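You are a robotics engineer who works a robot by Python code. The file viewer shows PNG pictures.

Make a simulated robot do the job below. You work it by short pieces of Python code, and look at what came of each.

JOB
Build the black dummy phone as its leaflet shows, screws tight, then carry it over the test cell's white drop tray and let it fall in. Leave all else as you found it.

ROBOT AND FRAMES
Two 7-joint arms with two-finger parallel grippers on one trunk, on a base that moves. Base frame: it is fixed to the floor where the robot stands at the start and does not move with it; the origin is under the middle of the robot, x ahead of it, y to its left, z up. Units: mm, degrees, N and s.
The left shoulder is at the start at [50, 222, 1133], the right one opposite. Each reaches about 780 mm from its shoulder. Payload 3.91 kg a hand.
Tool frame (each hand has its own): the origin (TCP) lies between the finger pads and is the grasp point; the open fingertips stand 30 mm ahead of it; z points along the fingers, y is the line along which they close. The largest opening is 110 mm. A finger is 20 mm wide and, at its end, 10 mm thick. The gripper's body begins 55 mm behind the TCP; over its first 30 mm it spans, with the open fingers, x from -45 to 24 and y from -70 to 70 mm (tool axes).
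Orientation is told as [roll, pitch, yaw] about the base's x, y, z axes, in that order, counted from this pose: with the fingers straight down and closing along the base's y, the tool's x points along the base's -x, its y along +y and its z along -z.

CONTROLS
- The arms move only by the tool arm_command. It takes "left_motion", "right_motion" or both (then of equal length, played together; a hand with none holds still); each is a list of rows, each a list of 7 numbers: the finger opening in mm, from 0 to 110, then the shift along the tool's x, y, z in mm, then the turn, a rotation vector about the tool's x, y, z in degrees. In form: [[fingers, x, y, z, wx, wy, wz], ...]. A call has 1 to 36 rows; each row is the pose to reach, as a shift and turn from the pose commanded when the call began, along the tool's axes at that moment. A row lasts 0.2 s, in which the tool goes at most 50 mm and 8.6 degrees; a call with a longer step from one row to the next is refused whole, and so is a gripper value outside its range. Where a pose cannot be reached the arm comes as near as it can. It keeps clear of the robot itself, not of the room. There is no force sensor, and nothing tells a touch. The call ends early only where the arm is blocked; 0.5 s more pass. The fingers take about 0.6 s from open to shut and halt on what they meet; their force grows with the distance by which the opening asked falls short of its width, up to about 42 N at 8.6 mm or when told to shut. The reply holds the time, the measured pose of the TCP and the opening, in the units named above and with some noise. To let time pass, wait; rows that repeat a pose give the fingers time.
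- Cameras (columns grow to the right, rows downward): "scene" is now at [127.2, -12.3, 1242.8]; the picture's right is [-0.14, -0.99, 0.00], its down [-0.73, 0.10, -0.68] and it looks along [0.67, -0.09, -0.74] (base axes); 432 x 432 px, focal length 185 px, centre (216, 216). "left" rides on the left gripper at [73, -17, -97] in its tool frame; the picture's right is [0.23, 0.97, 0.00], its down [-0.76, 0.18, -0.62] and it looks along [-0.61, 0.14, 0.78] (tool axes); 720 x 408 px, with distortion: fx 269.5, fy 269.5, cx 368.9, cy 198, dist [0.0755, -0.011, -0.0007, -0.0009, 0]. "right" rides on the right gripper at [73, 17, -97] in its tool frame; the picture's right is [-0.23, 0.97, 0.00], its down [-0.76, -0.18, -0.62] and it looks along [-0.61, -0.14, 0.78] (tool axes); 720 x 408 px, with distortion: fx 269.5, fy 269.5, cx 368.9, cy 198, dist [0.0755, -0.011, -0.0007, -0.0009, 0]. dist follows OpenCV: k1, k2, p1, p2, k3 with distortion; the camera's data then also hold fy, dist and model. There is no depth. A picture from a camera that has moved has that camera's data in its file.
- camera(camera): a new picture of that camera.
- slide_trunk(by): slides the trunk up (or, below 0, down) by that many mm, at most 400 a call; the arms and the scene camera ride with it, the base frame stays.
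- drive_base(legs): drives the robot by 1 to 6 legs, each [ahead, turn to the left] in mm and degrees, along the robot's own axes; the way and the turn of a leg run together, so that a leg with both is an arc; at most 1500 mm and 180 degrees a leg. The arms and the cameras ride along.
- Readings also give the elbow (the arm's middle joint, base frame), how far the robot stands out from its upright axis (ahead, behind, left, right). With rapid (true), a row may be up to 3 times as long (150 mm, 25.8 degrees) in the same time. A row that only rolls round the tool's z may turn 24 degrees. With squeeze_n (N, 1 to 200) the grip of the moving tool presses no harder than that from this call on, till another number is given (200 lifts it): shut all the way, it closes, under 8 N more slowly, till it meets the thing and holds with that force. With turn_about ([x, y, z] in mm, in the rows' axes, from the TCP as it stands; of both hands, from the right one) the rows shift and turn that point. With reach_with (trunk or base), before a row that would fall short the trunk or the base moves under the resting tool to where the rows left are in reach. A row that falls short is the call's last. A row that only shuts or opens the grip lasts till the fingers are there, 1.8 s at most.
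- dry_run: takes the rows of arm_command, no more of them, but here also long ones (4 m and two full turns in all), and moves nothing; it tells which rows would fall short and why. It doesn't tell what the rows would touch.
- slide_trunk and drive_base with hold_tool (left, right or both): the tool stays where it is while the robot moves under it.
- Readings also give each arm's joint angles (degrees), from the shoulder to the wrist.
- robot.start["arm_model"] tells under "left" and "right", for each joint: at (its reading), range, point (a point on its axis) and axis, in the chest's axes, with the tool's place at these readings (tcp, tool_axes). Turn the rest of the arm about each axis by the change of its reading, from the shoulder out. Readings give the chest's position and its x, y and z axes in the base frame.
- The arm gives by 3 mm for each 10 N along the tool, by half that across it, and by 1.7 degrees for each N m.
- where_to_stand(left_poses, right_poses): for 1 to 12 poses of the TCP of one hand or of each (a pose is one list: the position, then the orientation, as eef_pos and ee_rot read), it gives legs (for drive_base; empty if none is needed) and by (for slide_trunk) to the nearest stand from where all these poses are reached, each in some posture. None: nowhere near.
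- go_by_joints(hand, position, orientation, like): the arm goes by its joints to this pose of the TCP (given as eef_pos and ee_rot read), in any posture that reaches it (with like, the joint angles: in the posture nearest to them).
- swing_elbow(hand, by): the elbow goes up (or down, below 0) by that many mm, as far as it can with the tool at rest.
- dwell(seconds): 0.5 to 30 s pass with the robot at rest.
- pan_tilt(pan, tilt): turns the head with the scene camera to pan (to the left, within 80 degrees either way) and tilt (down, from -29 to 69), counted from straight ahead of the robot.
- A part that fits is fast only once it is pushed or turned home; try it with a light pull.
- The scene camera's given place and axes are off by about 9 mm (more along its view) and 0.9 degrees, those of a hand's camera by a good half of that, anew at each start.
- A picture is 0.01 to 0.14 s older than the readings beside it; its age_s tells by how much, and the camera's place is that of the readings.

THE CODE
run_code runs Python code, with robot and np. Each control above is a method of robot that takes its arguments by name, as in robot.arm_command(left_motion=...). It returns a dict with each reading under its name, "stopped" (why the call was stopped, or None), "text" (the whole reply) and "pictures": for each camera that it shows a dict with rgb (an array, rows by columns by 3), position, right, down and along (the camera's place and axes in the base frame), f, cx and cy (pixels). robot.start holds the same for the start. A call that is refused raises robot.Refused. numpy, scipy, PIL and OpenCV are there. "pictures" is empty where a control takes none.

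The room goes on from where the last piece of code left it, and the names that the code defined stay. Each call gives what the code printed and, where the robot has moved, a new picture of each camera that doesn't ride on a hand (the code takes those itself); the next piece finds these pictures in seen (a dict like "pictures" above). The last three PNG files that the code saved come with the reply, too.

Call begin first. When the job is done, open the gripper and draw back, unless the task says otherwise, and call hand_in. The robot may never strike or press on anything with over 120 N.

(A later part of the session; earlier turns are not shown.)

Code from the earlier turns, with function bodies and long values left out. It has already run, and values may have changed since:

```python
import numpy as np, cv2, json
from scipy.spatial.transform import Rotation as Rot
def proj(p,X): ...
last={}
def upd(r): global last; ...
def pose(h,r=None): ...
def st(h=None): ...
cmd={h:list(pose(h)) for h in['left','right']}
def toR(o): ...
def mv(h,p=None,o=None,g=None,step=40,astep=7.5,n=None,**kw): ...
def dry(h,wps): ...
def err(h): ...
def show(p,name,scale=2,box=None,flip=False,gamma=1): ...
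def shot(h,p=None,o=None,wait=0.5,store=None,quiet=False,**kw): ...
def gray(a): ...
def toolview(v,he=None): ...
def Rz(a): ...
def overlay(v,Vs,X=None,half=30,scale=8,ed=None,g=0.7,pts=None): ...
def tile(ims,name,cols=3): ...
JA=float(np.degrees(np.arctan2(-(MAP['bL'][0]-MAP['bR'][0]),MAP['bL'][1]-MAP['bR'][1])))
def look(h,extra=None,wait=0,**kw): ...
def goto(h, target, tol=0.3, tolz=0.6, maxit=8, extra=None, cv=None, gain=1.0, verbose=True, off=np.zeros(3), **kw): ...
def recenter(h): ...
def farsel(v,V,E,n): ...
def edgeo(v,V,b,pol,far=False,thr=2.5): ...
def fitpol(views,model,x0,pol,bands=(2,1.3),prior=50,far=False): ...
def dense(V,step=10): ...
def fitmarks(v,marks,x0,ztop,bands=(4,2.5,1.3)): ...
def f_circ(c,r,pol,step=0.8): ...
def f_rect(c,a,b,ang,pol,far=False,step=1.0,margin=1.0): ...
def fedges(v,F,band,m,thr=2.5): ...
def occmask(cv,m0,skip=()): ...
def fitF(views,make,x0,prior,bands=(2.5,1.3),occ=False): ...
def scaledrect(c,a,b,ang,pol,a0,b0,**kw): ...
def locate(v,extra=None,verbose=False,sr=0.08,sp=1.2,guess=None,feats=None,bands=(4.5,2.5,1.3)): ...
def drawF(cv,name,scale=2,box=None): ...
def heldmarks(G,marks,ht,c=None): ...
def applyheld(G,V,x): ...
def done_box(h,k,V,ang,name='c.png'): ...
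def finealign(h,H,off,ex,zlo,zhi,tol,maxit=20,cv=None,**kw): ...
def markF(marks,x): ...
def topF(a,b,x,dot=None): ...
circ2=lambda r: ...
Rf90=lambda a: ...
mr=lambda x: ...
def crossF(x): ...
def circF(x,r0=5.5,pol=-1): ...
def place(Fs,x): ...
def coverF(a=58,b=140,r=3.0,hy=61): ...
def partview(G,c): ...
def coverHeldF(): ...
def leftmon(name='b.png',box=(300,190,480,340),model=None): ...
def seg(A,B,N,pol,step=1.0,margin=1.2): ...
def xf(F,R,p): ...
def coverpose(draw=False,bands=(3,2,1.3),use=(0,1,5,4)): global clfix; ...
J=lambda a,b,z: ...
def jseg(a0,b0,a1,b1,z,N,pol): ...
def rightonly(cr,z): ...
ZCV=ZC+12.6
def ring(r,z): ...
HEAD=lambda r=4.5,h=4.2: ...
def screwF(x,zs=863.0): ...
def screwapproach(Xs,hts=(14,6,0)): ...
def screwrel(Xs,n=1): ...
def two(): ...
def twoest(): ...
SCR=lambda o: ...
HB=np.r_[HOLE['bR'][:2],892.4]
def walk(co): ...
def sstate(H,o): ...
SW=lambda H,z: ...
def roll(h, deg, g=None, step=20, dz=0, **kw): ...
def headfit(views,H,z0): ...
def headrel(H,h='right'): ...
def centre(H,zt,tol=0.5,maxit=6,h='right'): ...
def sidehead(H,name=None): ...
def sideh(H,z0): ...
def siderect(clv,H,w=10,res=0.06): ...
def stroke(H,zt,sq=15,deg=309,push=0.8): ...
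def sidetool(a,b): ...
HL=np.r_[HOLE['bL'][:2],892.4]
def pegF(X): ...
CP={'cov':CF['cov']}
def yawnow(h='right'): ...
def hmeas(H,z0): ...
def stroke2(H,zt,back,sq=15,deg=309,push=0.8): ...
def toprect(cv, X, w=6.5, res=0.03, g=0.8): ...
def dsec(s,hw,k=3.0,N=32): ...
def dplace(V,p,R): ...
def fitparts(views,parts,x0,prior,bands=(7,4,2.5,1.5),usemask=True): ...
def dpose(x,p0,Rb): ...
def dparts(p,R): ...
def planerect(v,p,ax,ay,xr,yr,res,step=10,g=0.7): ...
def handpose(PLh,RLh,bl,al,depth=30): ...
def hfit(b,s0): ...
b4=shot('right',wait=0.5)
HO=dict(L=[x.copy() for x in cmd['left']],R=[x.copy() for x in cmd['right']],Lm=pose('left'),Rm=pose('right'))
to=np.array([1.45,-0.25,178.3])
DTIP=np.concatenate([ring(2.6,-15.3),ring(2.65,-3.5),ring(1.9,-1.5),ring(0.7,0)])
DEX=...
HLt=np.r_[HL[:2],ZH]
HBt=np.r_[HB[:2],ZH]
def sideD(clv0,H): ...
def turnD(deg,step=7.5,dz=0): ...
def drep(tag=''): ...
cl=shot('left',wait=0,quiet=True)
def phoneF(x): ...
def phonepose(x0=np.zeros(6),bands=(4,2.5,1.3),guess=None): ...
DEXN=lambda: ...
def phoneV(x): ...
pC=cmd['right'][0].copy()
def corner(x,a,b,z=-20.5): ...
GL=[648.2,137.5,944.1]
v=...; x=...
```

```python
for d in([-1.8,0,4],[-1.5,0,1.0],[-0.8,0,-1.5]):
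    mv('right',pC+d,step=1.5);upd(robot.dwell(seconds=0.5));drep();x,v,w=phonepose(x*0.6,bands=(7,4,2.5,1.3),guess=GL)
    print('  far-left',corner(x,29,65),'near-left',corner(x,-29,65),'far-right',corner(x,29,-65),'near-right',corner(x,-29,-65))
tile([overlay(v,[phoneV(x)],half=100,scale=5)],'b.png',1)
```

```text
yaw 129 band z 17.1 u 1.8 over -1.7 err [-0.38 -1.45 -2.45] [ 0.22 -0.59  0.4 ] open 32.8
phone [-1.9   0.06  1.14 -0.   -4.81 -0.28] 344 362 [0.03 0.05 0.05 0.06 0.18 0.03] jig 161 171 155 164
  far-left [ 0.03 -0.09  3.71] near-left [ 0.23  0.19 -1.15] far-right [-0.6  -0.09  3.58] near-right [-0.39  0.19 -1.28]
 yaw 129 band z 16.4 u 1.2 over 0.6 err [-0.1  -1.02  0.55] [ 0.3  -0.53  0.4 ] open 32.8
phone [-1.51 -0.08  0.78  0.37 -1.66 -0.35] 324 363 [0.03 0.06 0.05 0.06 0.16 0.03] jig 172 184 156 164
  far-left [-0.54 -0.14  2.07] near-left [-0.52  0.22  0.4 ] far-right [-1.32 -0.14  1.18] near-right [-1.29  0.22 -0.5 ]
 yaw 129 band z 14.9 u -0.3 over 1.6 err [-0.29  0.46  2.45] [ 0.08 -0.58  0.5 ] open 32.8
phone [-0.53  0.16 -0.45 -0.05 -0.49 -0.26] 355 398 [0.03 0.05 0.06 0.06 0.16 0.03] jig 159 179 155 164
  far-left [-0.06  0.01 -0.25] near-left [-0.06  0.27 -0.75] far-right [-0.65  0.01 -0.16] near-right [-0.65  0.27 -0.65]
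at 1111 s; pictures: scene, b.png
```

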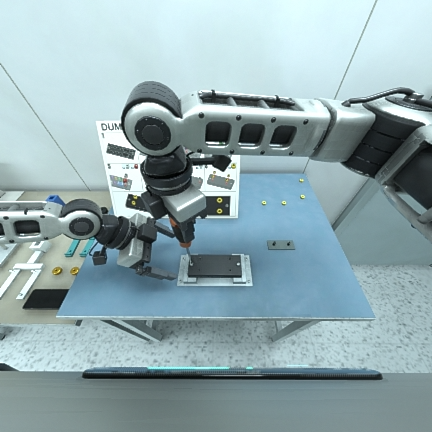

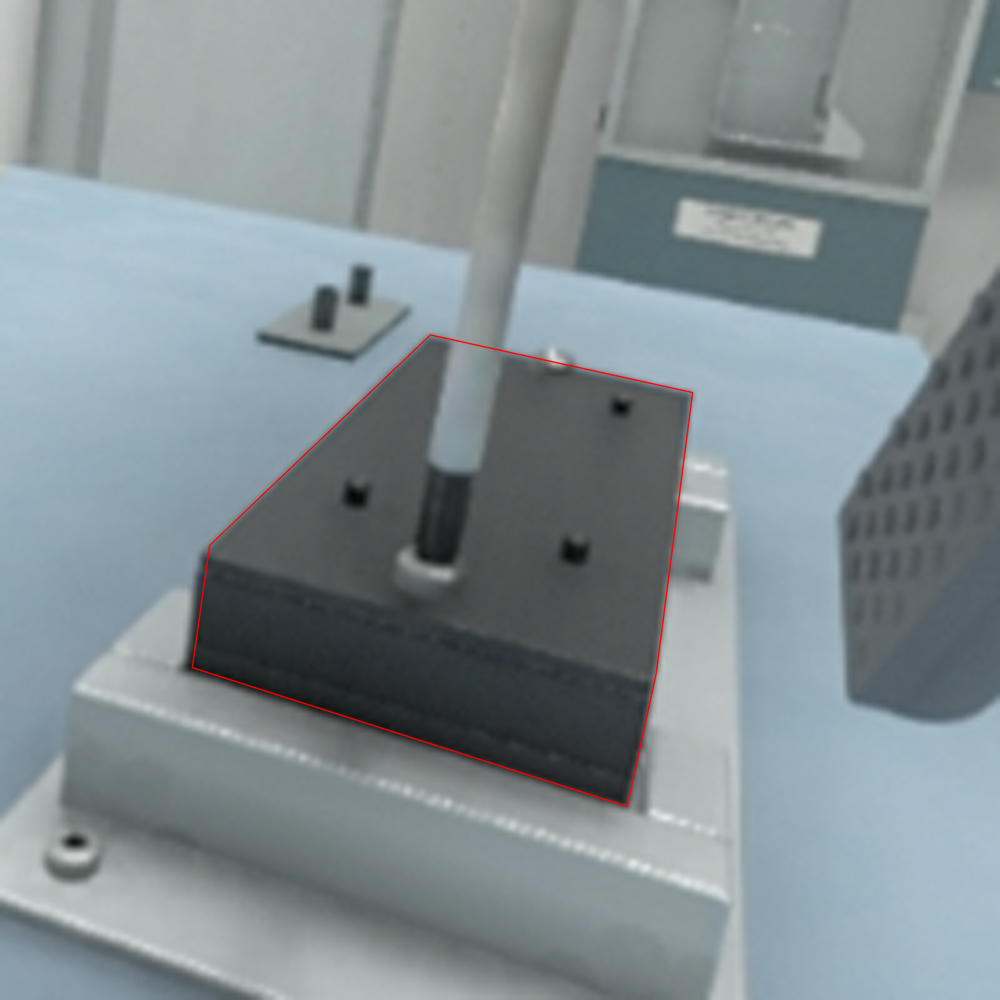

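```python
RP=toR([0,-50,-90.6]);PP=np.array([637.0,89.0,921.4])
t=dry('left',[([640,125,945],RP),(PP+[0,0,8],RP),(PP,RP)]);print(t);assert 'every row' in t
mv('left',[638,125,940],RP,g=37);recenter('left');mv('left',PP+[0,0,7],RP,step=10)
c=shot('left',wait=0.5);v=locate(c,feats=CP,verbose=True);cr=shot('right',wait=0,quiet=True);w=locate(cr,DEX,feats=CP,verbose=True)
FTP=lambda o:[np.array([[x,sg*(o/2+y),z] for x in(-9.6,9.6) for y in(0,9) for z in(12,30)]) for sg in(1,-1)]
show(c,'a.png',2,flip=True,gamma=0.7)
tile([overlay(w,[dplace(V,*c['pose']) for V in FTP(37)],X=HLt,half=60,scale=8)],'b.png',1)
```

```text
every row is in reach
left recenter [ 2.08 -3.25 -3.2 ] [-0.2  -0.06 -0.02]
True err [-2.63  1.46  1.4 ] [-0.3  -0.19  0.13] [72.5, 58.5, -110.5, 117.4, 111.9, -23.8, -61.6]
loc [634.19  92.93 928.61] [  0.28 -50.03 -90.47] vs meas [-0.18  2.47 -1.19  0.27  0.01  0.21] n 153 130 med 0.08 sd [0.08 0.32 0.07] {'cov': 108, 'pLF': 12, 'pLN': 12, 'pRF': 9, 'pRN': 12}
loc [ 633.85   71.38 1074.75] [ -0.51   0.28 129.92] vs meas [ 0.2  -1.35 -0.15  0.02  0.01  0.32] n 126 110 med 0.07 sd [0.26 0.29 0.32] {'cov': 102, 'pLF': 12, 'pLN': 12}
at 1114 s; pictures: scene, a.png, b.png
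```

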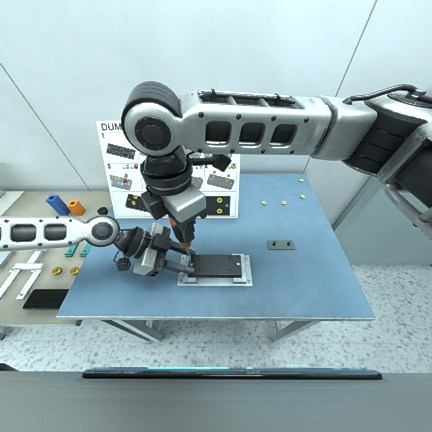

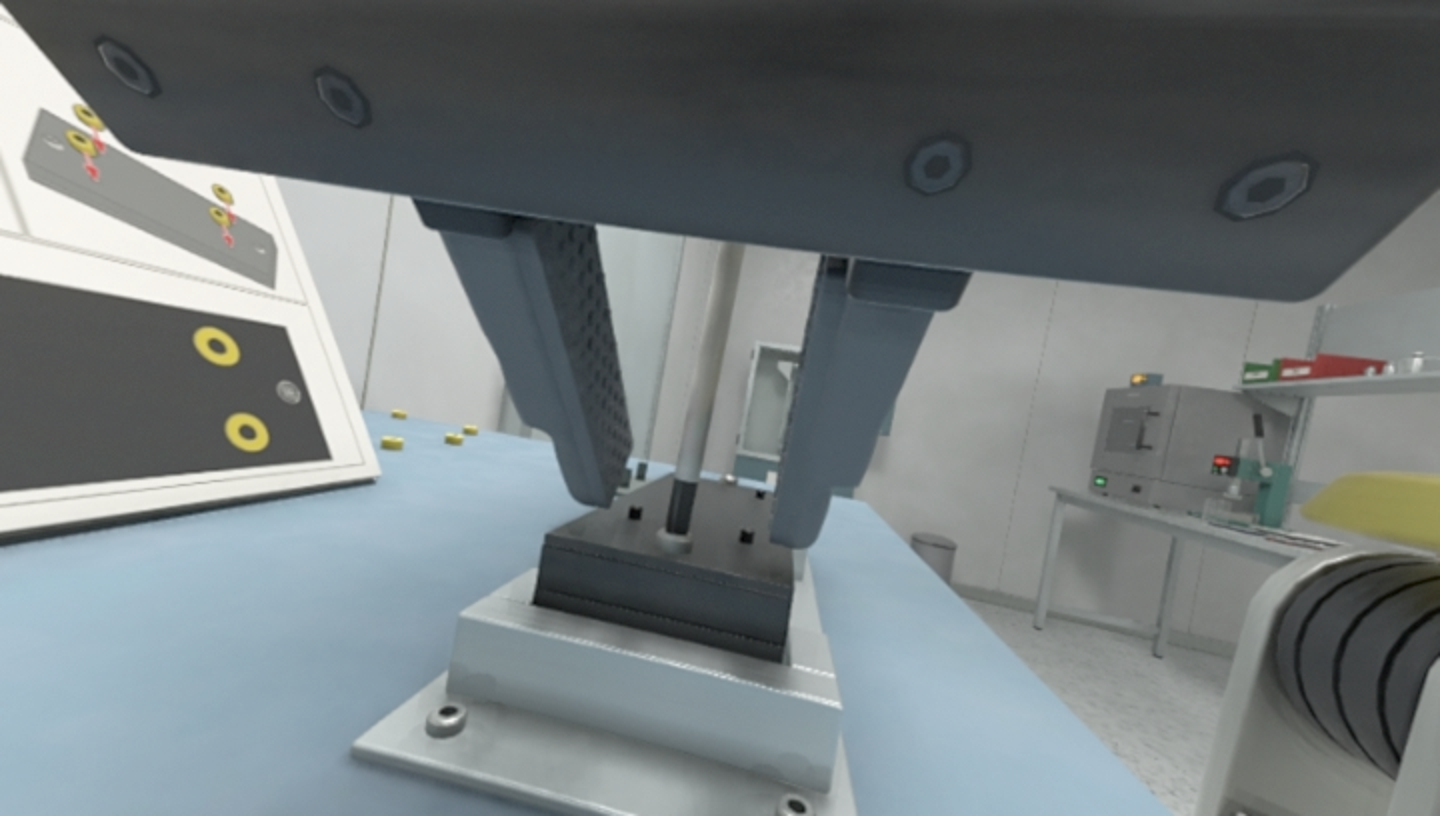

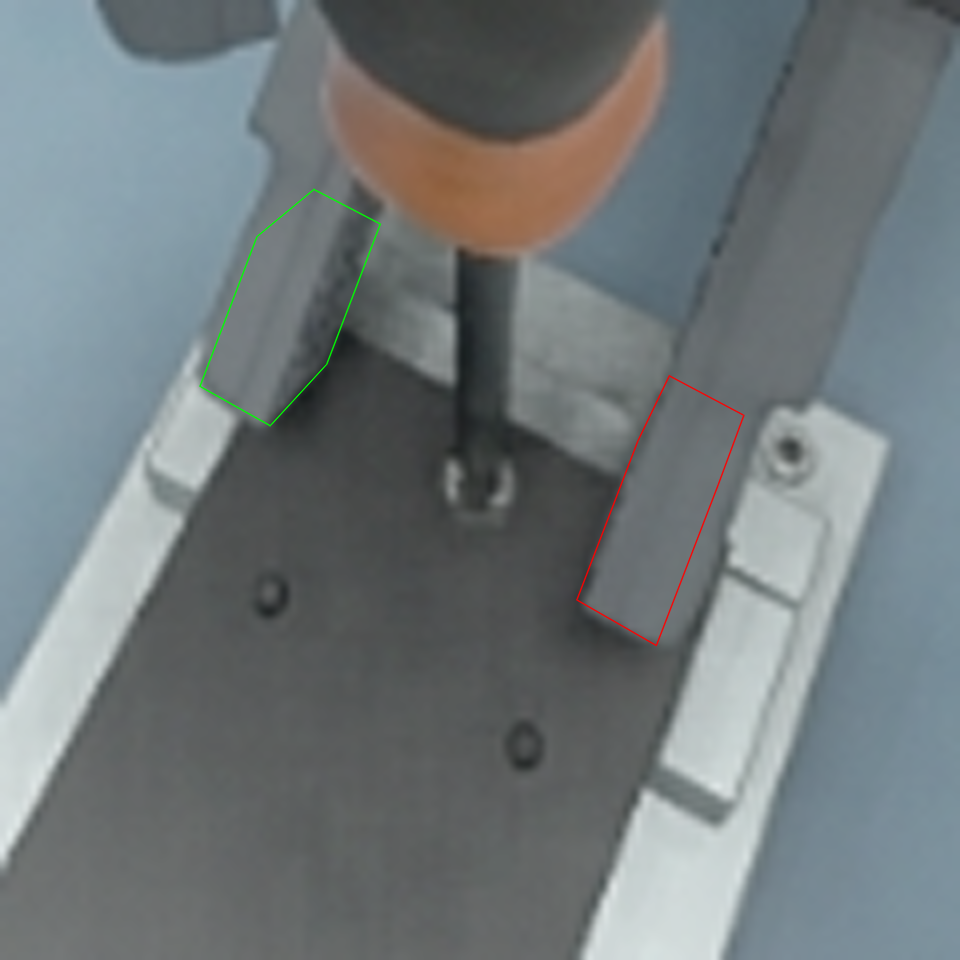

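```python
mv('left',cmd['left'][0]+[2.3,-2,-7.6],step=3);c=shot('left',wait=0.5);v=locate(c,feats=CP,verbose=True)
ims=[show(c,'c.png',4,box=(310,100,430,190),flip=True,gamma=0.7)]
for dz in(4,3,3):
    mv('right',cmd['right'][0]+[0,0,dz],step=1.5);c=shot('left',wait=0.5,quiet=True);ims.append(show(c,'c.png',4,box=(310,100,430,190),flip=True,gamma=0.7));print(err('right'),last['right_opening'])
tile(ims,'a.png',2)
```

```text
True err [-2.47  2.9   1.7 ] [-0.3  -0.12  0.05] [71.3, 57.6, -109.9, 115.9, 112.6, -23.8, -62.8]
loc [637.33  91.34 922.48] [  0.25 -49.95 -90.24] vs meas [ 0.49  1.44 -0.02  0.35 -0.03  0.49] n 95 75 med 0.13 sd [0.11 0.52 0.11] {'cov': 69, 'pLF': 13, 'pLN': 8, 'pRN': 5}
(array([-0.21, -0.04, -1.55]), array([ 0.3 , -0.53,  0.5 ])) 32.8
(array([ 0.73, -1.93, -4.15]), array([ 0.24, -0.45,  0.4 ])) 32.8
(array([ 1.76, -1.  , -4.15]), array([-0.11, -0.34,  0.5 ])) 32.8
at 1120 s; pictures: scene, c.png, a.png
```

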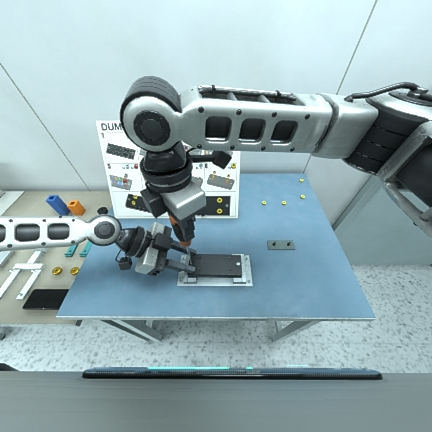

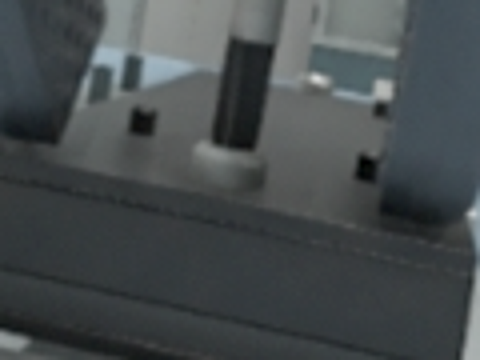

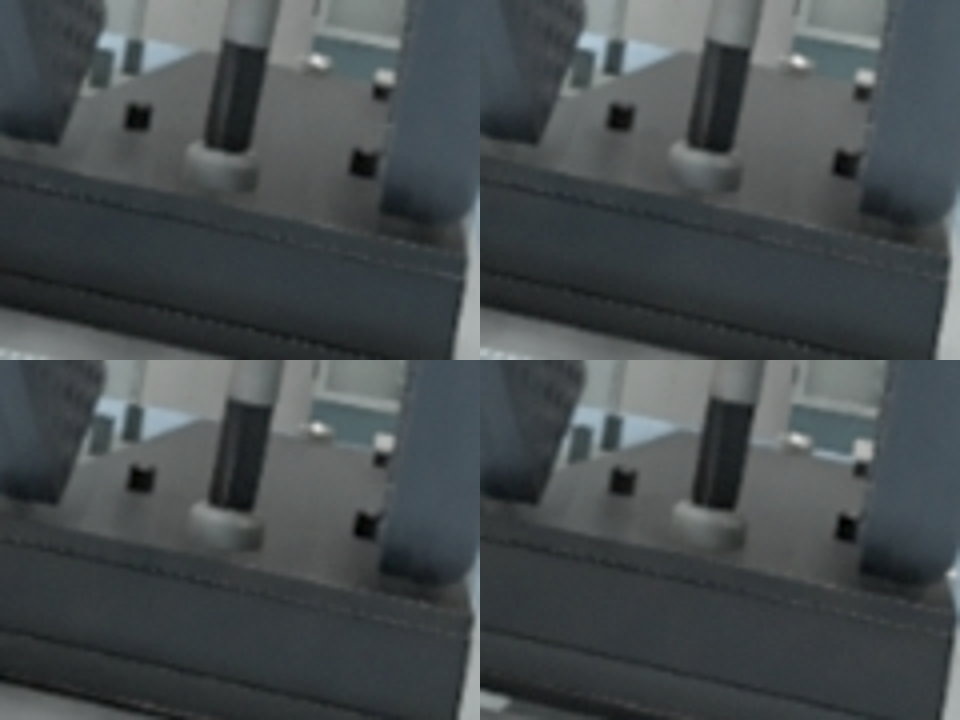

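```python
mv('right',cmd['right'][0]+[0,0,-3.5],step=1.5);ims=[]
for k in range(4):
    if k: turnD(-1.0)
    c=shot('left',wait=0.5,quiet=True);ims.append(show(c,'c.png',4,box=(310,100,430,190),flip=True,gamma=0.7));print('%.1f'%yawnow(),err('right'),pose('left')[0])
tile(ims,'a.png',2)
```

```text
129.0 (array([ 0.05, -0.16, -2.25]), array([-0.04, -0.42,  0.4 ])) [638.88  87.9  924.5 ]
130.0 (array([ 0.52,  1.21, -1.35]), array([-0.56,  0.05, -0.1 ])) [636.58  88.3  923.4 ]
131.0 (array([ 0.49,  0.79, -0.95]), array([-0.08, -0.07, -0.1 ])) [636.64  88.43 923.4 ]
132.0 (array([-0.86, -0.68, -0.75]), array([-0.14,  0.01, -0.1 ])) [636.64  88.43 923.4 ]
at 1124 s; pictures: scene, c.png, a.png
```

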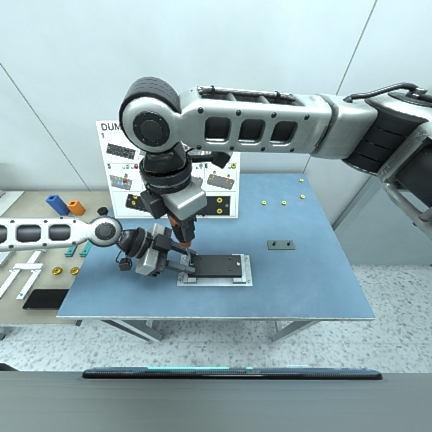

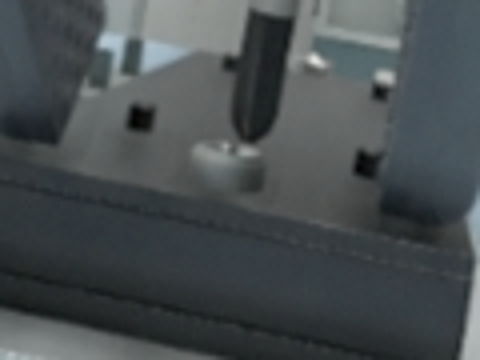

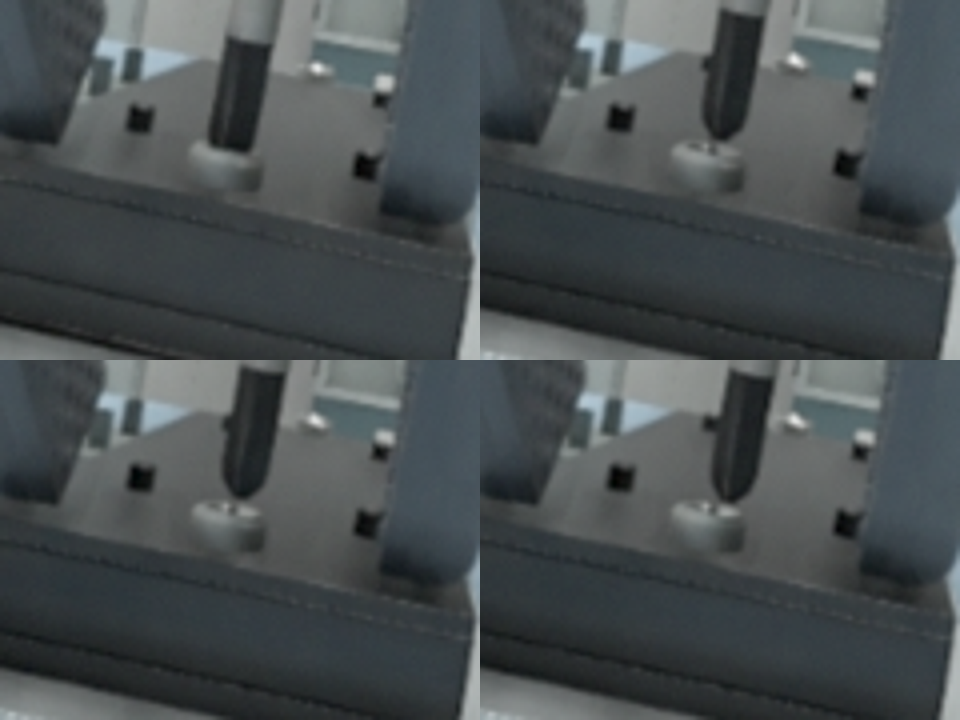

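```python
mv('right',cmd['right'][0]+[0,0,22],step=8)
mv('left',cmd['left'][0]+[0,0,10],step=4)
x,v,w=phonepose(np.zeros(6),bands=(4,2.5,1.3))
cv=look('right',DEX,feats=CP,verbose=True);imL=toprect(cv,HL+[0,0,6.5])
RA=toR([0,0,235]);t=dry('right',[(HBt+[0,0,22]-cmd['right'][1]@to,cmd['right'][1]),(HBt+[0,0,22]-RA@to,RA),(HBt-RA@to,RA)]);print(t);assert 'every row' in t
mv('right',HBt+[0,0,22]-cmd['right'][1]@to,step=25);roll('right',-(235-yawnow()%360));RA=cmd['right'][1].copy()
t=dry('left',[([638,55,945],[0,-40,-85])]);print(t);assert 'every row' in t
mv('left',[638,85,950],[0,-40,-85],g=90);mv('left',[640,25,945],[0,-40,-85])
mv('right',HBt+[0,0,9]-RA@to,RA,step=8)
cv=look('right',DEX,feats=CP,verbose=True,wait=0.5);p,Rt=cv['tool'];print('tip',p+Rt@to-HBt)
cl=shot('left',wait=0,quiet=True);clv=locate(cl,feats=CP,verbose=True)
tile([overlay(cv,[dplace(DTIP+to,p,Rt),HEAD()+np.r_[HB[:2],ZCV]],half=25,scale=14),overlay(clv,[dplace(DTIP+to,p,Rt),HEAD()+np.r_[HB[:2],ZCV]],half=35,scale=10)],'a.png',2);tile([imL],'b.png',1)
```

```text
phone [-1.07 -0.19  0.07  0.02  0.68 -0.03] 255 293 [0.04 0.06 0.04 0.04 0.11 0.05] jig 91 103 143 155
loc [ 635.23   71.54 1100.83] [  0.1    0.11 131.87] vs meas [ 2.15 -0.12  1.13 -0.01 -0.01 -0.03] n 91 86 med 0.05 sd [0.31 0.31 0.63] {'cov': 67, 'pLF': 12, 'pLN': 12}
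every row is in reach
every row is in reach
loc [ 634.42  -52.11 1086.36] [   0.31    0.   -125.13] vs meas [ 1.45  0.66  1.56 -0.01 -0.01 -0.13] n 119 113 med 0.05 sd [0.31 0.28 0.55] {'cov': 95, 'pRF': 12, 'pRN': 12}
tip [ 0.2  -0.77  9.01]
loc [639.88  27.8  945.39] [  0.3  -39.91 -85.11] vs meas [-0.09  1.35  0.39  0.19  0.01 -0.2 ] n 255 215 med 0.09 sd [0.07 0.08 0.04] {'cov': 206, 'pLF': 13, 'pLN': 12, 'pRF': 12, 'pRN': 12}
at 1132 s; pictures: scene, a.png, b.png
```

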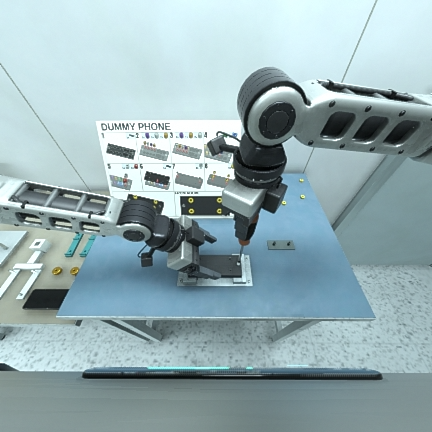

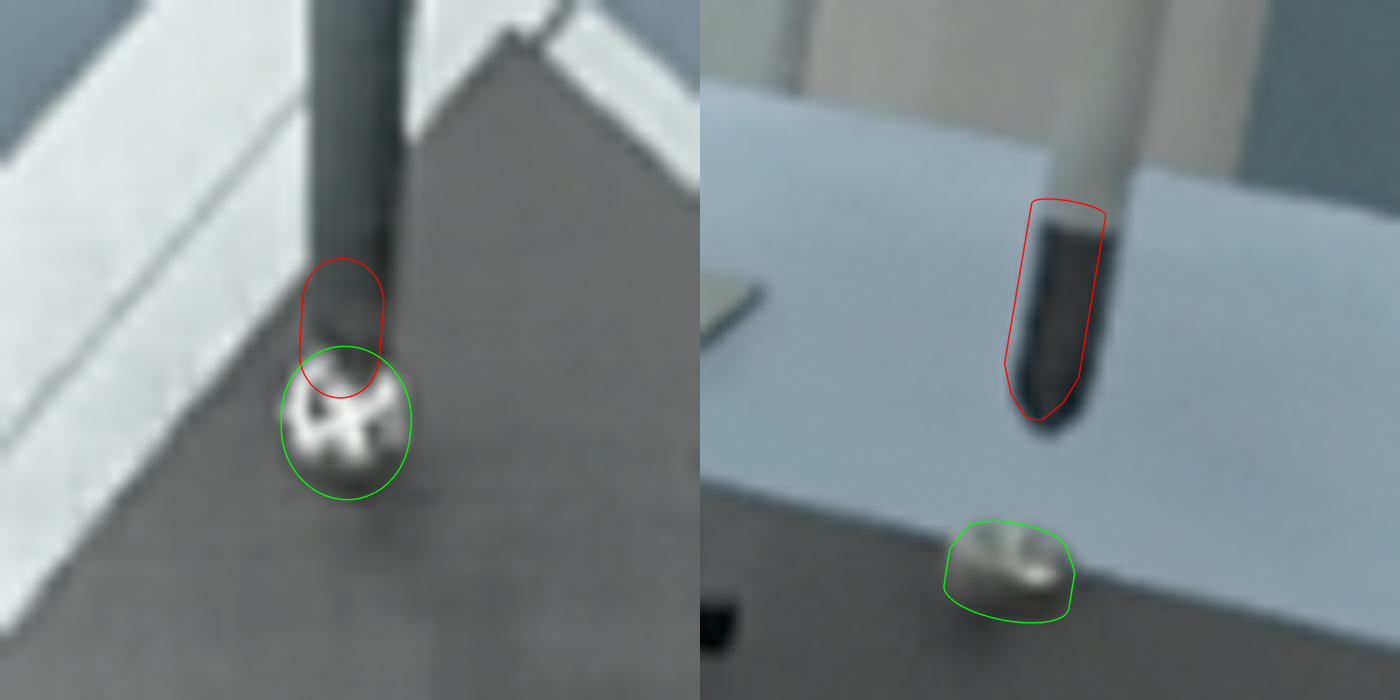

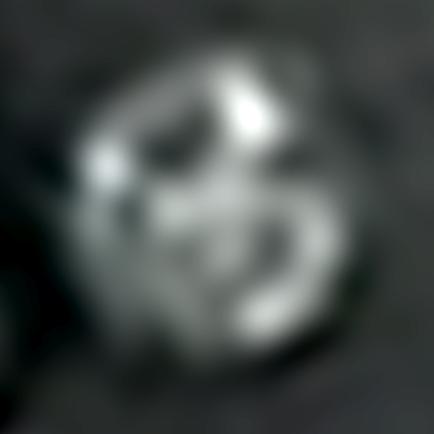

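```python
to=np.array([1.2,-1.05,178.8]);SIDE='R';DI=[]
def sideD(clv0,H):
    c=shot('left',wait=0,quiet=True);v=dict(clv0);v['rgb']=c['rgb']
    for k in('g32','f32'): v.pop(k,None)
    d=v['position']-H;d[2]=0;d/=np.linalg.norm(d);u=np.cross([0,0,1],d)
    im=planerect(v,np.r_[H[:2],ZCV],u,np.array([0,0,-1.]),(-9,9),(-32,3),0.06,step=5)
    zs=np.arange(10,36,0.1);us=np.arange(-5,5.01,0.1)
    X=np.r_[H[:2],ZCV]+us[None,:,None]*u+zs[:,None,None]*np.array([0,0,1.]);q=proj(v,X.reshape(-1,3)).reshape(len(zs),len(us),2).astype(np.float32)
    g=cv2.remap(gray(v['rgb']),q[...,0],q[...,1],cv2.INTER_CUBIC);pr_=g[:,40:61].mean(1);dg=pr_[10:]-pr_[:-10];zb_=zs[5+dg.argmax()]
    row=g[(zs<zb_-2)&(zs>zb_-5)].mean(0);w=row<(np.r_[row[:5],row[-5:]].mean()+row.min())/2
    return im,zb_,(us[w].mean() if w.any() else np.nan)
cv,e=goto('right',HBt+[0,0,1.5],tol=0.5,tolz=0.9,extra=DEX,off=to,maxit=4,feats=CP)
im,zb_,uc=sideD(clv,HBt);print('band z',zb_,'u',uc);zref=zb_-cmd['right'][0][2];DI.append(im[250:])
for k in range(8):
    mv('right',cmd['right'][0]+[0,0,-1.2]);zb_,over=drep()
    if over>2.2: break
tile(DI[:1]+DI[-3:],'a.png',4)
```

```text
it 0 e [ 0.6   0.51 -7.01] inl 112 119
  it 1 e [0.71 0.7  0.28] inl 109 115
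  it 2 e [-0.52 -0.4  -0.75] inl 116 116
  it 3 e [-0.86 -0.61 -1.42] inl 115 115
  it 4 e [-0.88 -0.56  0.08] inl 111 114
band z 19.399999999999967 u -0.45000000000001616
 yaw 235 band z 18.4 u -1.0 over 0.2 err [0.74 0.47 0.08] [-0.14 -0.02  0.  ] open 32.8
 yaw 235 band z 17.5 u -0.1 over 0.5 err [-0.56 -0.88  0.28] [-0.25 -0.19  0.  ] open 32.8
 yaw 235 band z 17.4 u -0.2 over 1.6 err [ 0.05 -1.08  1.28] [-0.02  0.14 -0.1 ] open 32.8
 yaw 235 band z 17.2 u -0.4 over 2.6 err [ 0.22 -0.69  2.48] [-0.16  0.11 -0.1 ] open 32.8
at 1136 s; pictures: scene, a.png
```

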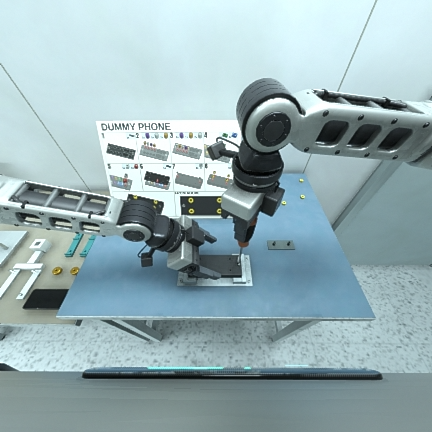

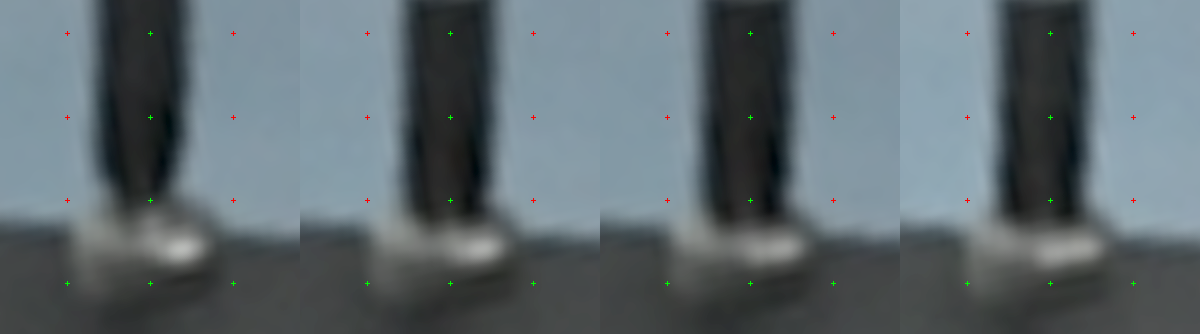

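```python
mv('right',cmd['right'][0]+[0,0,-0.6]);DI=[];hi=0
for k in range(18):
    turnD(8);drep();tw=err('right')[1][2]
    hi+=tw>1.3
    if tw>2.2 or hi>=3: break
tile(DI[-8:],'a.png',4)
```

```text
yaw 227 band z 17.2 u -0.3 over 3.2 err [ 0.14 -1.01  2.98] [0.14 0.15 0.1 ] open 32.8
 yaw 219 band z 17.1 u -0.2 over 3.1 err [ 0.24 -1.83  3.38] [ 0.06 -0.08  0.1 ] open 32.8
 yaw 211 band z 17.0 u -0.2 over 3.0 err [-1.06 -0.43  1.98] [-0.17 -0.1  -0.1 ] open 32.8
 yaw 203 band z 16.2 u -0.1 over 2.2 err [ 0.14 -2.27  2.08] [-0.28 -0.12  0.1 ] open 32.8
 yaw 195 band z 16.2 u -0.1 over 2.2 err [ 0.06 -1.95  2.08] [-0.07 -0.12  0.3 ] open 32.8
 yaw 187 band z 16.0 u -0.2 over 2.0 err [-0.17 -0.75  1.48] [-0.17 -0.22  0.5 ] open 32.8
 yaw 179 band z 16.0 u -0.4 over 2.0 err [ 0.41 -0.63  1.48] [-0.1  0.   0.8] open 32.8
 yaw 171 band z 16.0 u -0.2 over 2.0 err [-0.24 -1.01  2.88] [-0.4   0.05  2.4 ] open 33.5
at 1143 s; pictures: scene, a.png
```

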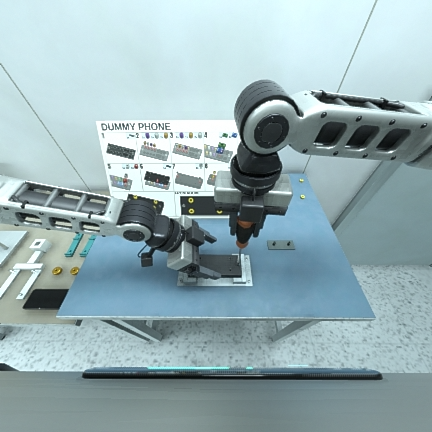

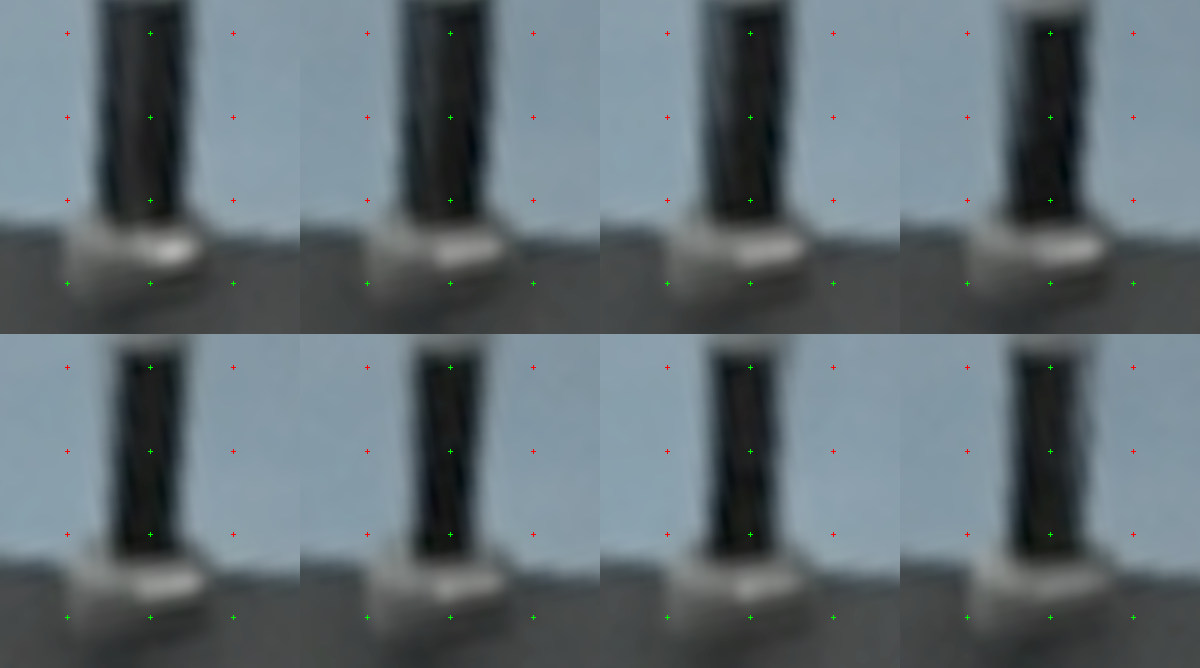

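```python
DI=[]
turnD(-2.5);drep()
for k in range(4):
    turnD(-0.8);drep()
    if err('right')[1][2]<0.05: break
for dz in(3,2.5,3):
    mv('right',cmd['right'][0]+[0,0,dz],step=1.5);drep()
tile(DI[-4:],'a.png',4)
```

```text
yaw 174 band z 15.8 u -0.3 over 1.8 err [ 0.81 -1.28  1.18] [-0.09  0.11  0.4 ] open 32.8
 yaw 174 band z 16.0 u -0.3 over 2.0 err [ 0.2  -0.53  1.68] [ 0.18 -0.22  0.  ] open 32.8
 yaw 174 band z 16.3 u -0.4 over -0.7 err [ 0.56 -0.07 -0.92] [ 0.09 -0.11  0.  ] open 32.8
 yaw 174 band z 18.5 u -0.3 over -1.0 err [-0.5   0.17 -1.42] [-0.09  0.11  0.1 ] open 32.8
 yaw 174 band z 22.8 u -0.1 over 0.3 err [ 1.1  -0.93 -0.32] [-0.29  0.13  0.2 ] open 32.8
at 1147 s; pictures: scene, a.png
```

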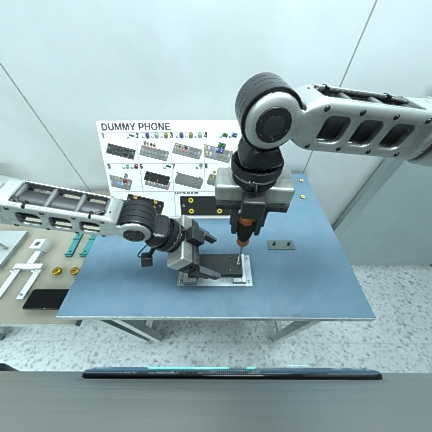

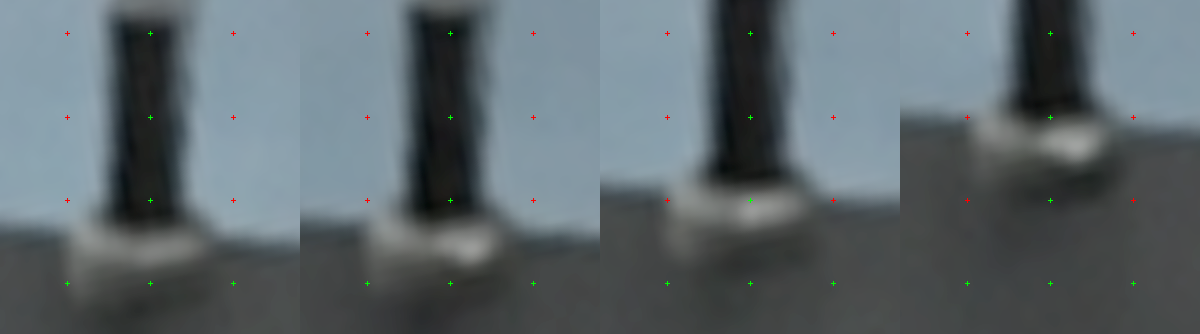

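```python
DI=[]
mv('right',cmd['right'][0]+[0,0,-7.5],step=1.5);drep();x,v,w=phonepose(np.zeros(6),bands=(6,4,2.5,1.3))
turnD(-1.5);drep()
mv('right',cmd['right'][0]+[0,0,4.5],step=1.5);drep()
tile(DI,'a.png',4)
```

```text
yaw 174 band z 20.2 u -0.4 over 5.2 err [-1.32 -0.47  3.78] [-0.4   0.04  0.1 ] open 32.8
phone [-0.86 -1.08  1.49 -2.06  0.72 -0.41] 260 301 [0.05 0.05 0.04 0.04 0.12 0.04] jig 71 72 192 260
 yaw 176 band z 20.6 u -0.6 over 5.6 err [-1.61 -0.86  3.78] [-0.41 -0.07 -0.3 ] open 32.8
 yaw 176 band z 20.5 u -0.2 over 1.0 err [-1.53 -0.5  -0.62] [-0.41 -0.07 -0.1 ] open 32.8
at 1149 s; pictures: scene, a.png
```

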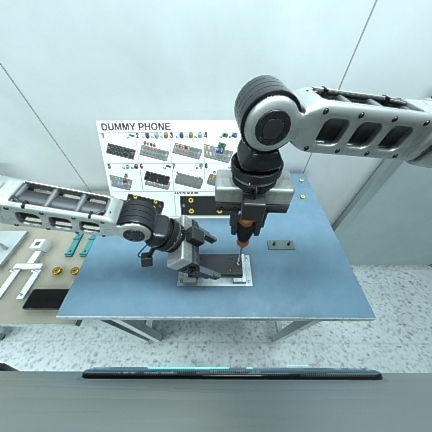

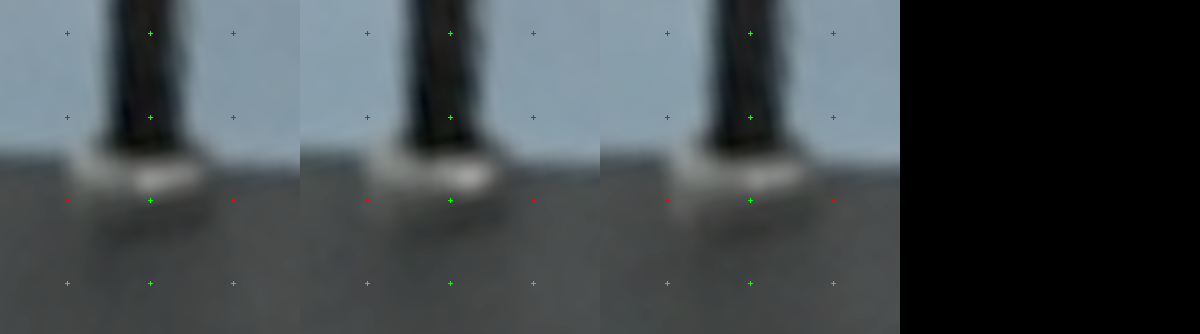

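```python
DI=[];pC=cmd['right'][0].copy()
for d in([0.3,1.5,0.5],[0.5,3,0.5]):
    mv('right',pC+d,step=1.5);drep();x,v,w=phonepose(x,bands=(6,4,2.5,1.3))
    print('  far-right',corner(x,29,-70),'near-right',corner(x,-29,-70))
    if abs(x[3])<0.6: break
tile(DI,'a.png',4);show(v,'b.png',2,flip=True,gamma=0.7)
```

```text
yaw 176 band z 20.2 u -0.1 over 0.2 err [-1.83 -2.   -1.12] [-0.41 -0.07 -0.1 ] open 32.8
phone [-0.7  -1.17  1.59 -2.05  0.82 -0.36] 248 302 [0.05 0.06 0.04 0.05 0.12 0.04] jig 72 72 184 260
  far-right [-1.4  -2.05  3.72] near-right [-1.4  -1.67  4.53]
 yaw 176 band z 20.1 u -0.2 over 0.1 err [-0.16 -2.25 -0.52] [-0.7   0.05 -0.1 ] open 32.8
phone [-0.56 -0.89  1.53 -1.98  1.18 -0.33] 251 299 [0.05 0.05 0.04 0.04 0.12 0.04] jig 72 72 189 262
  far-right [-1.35 -1.74  3.4 ] near-right [-1.34 -1.38  4.57]
at 1150 s; pictures: scene, a.png, b.png
```

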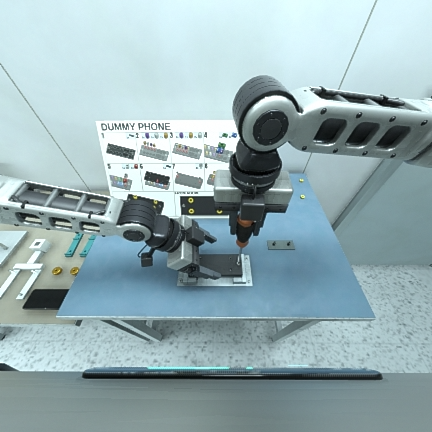

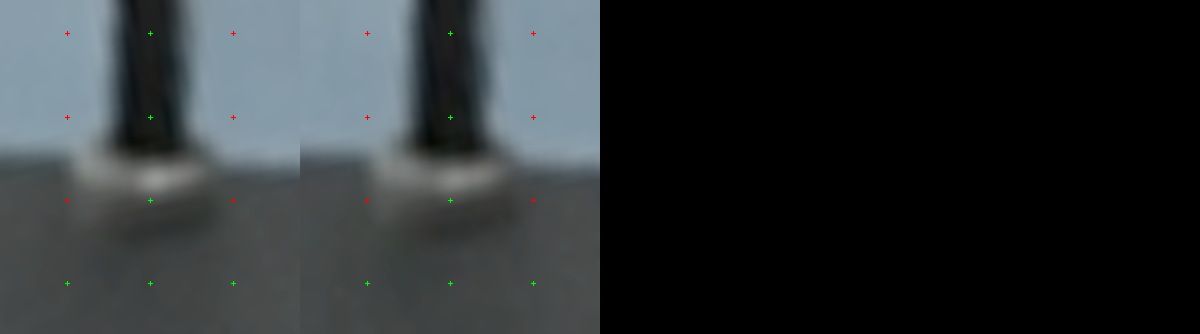

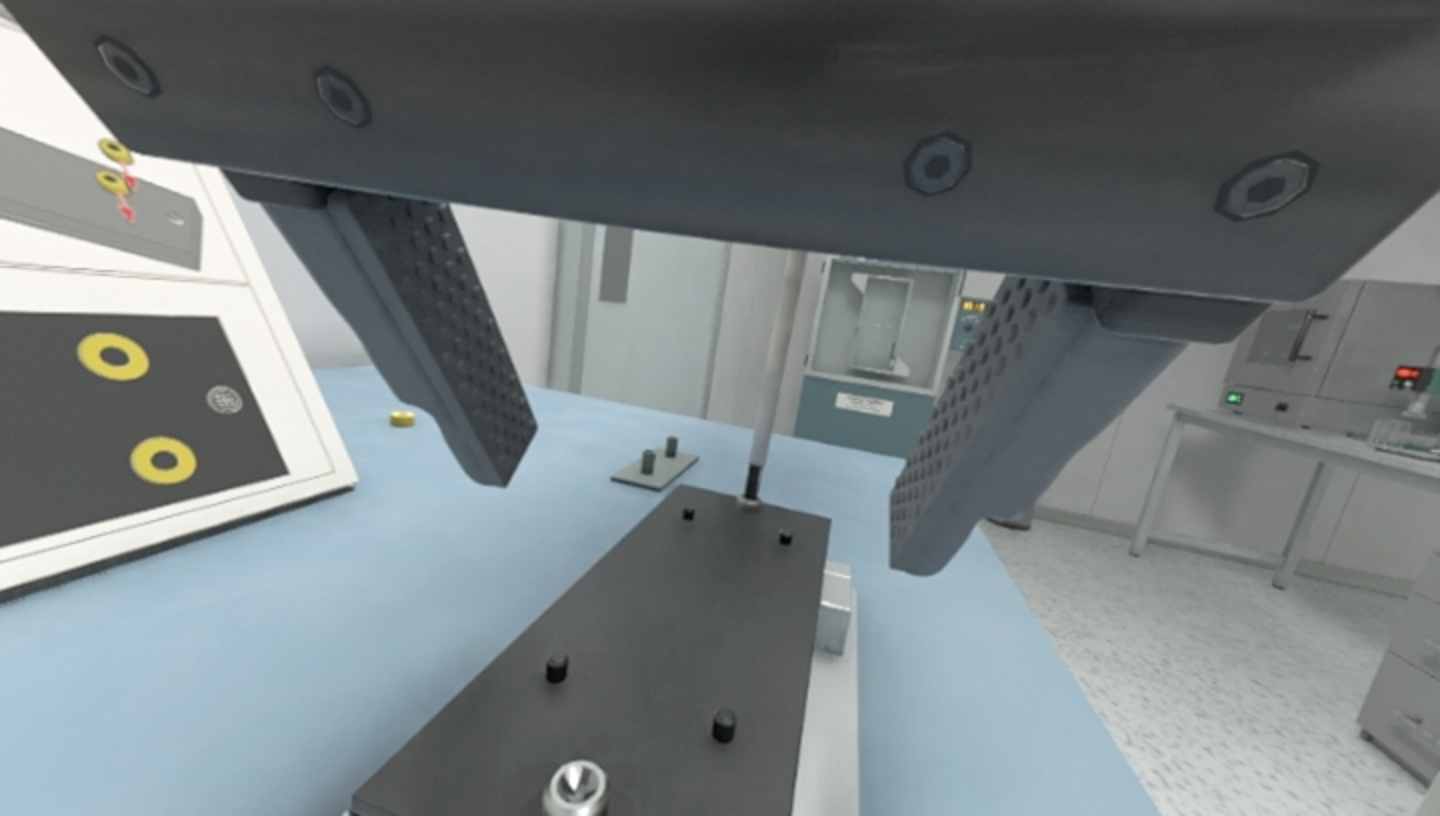

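```python
DI=[]
for d in([1.0,2.2,3.5],):
    mv('right',pC+d,step=1.5);upd(robot.dwell(seconds=0.5));drep();x,v,w=phonepose(x,bands=(6,4,2.5,1.3))
    print('  far-right',corner(x,29,-70),'near-right',corner(x,-29,-70))
tile(DI,'a.png',4)
```

```text
yaw 176 band z 23.1 u -1.4 over 0.1 err [-0.48 -0.53  0.18] [-0.41 -0.07 -0.1 ] open 32.8
phone [-0.81  0.51  1.38 -2.03  0.85 -0.38] 253 300 [0.05 0.05 0.04 0.04 0.11 0.04] jig 72 72 190 260
  far-right [-1.57 -0.38  3.46] near-right [-1.56  0.03  4.3 ]
at 1152 s; pictures: scene, a.png
```

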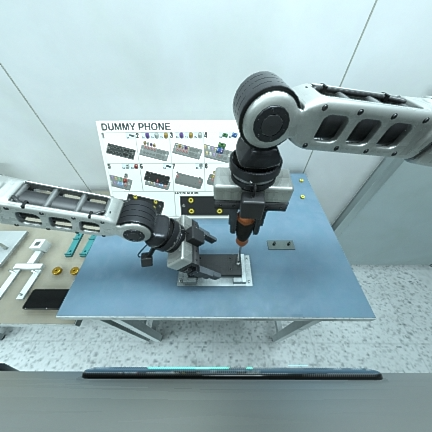

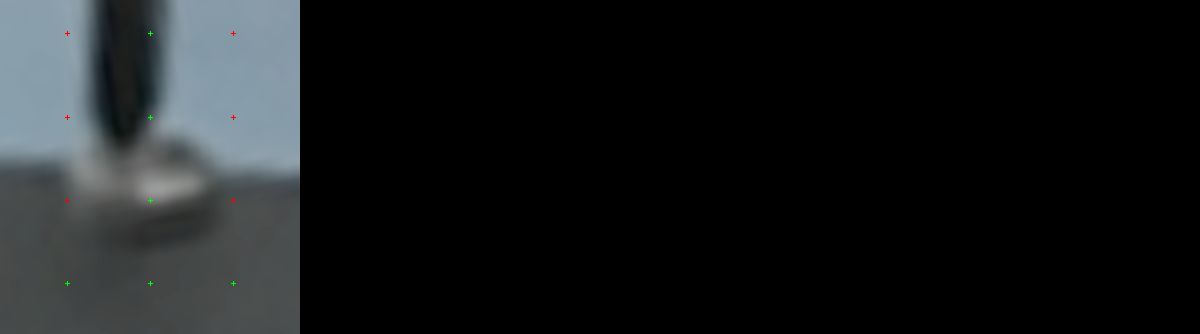

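```python
mv('right',cmd['right'][0]+[0,0,30],step=8)
mv('left',[650,150,985],[0,-40,-88],g=60)
mv('left',HO['L'][0]-HO['L'][1][:,2]*80,HO['L'][1],g=56)
b=shot('right',wait=0.5)
def holeV(r,z0=-27.5):
    R=Rot.from_euler('z',r,degrees=True).as_matrix();a=np.linspace(0,2*np.pi,24)
    return np.c_[15.3+0*a,4.3*np.cos(a),z0+11.5+4.3*np.sin(a)]@R.T
tv=toolview(b)
tile([overlay(toolview(b4),[holeV(0)],X=np.array([0,0,0.]),half=70,scale=7),overlay(tv,[holeV(-40),holeV(-50),holeV(-60)],X=np.array([0,0,0.]),half=70,scale=7)],'a.png',2);st()
```

```text
True err [-0.39  0.36  0.48] [-0.41 -0.07 -0.1 ] [90.4, 24.5, -78.5, 118.2, 95.9, -100.5, -81.8]
left W [ 712.92  231.24 1073.2 ] rpy [  0.3 -42.  -90.1] open 56.2 q [99.5, 73.2, -106.5, 106.7, 129.6, -62.0, -69.2] elb [ 462.52  501.81 1257.4 ]
right W [ 634.3   -48.41 1111.9 ] rpy [  0.4   0.1 175.7] open 32.8 q [90.4, 24.5, -78.5, 118.2, 95.9, -100.5, -81.8] elb [ 634.16 -331.16 1247.3 ]
t 1155.9 stopped None
at 1156 s; pictures: scene, a.png
```

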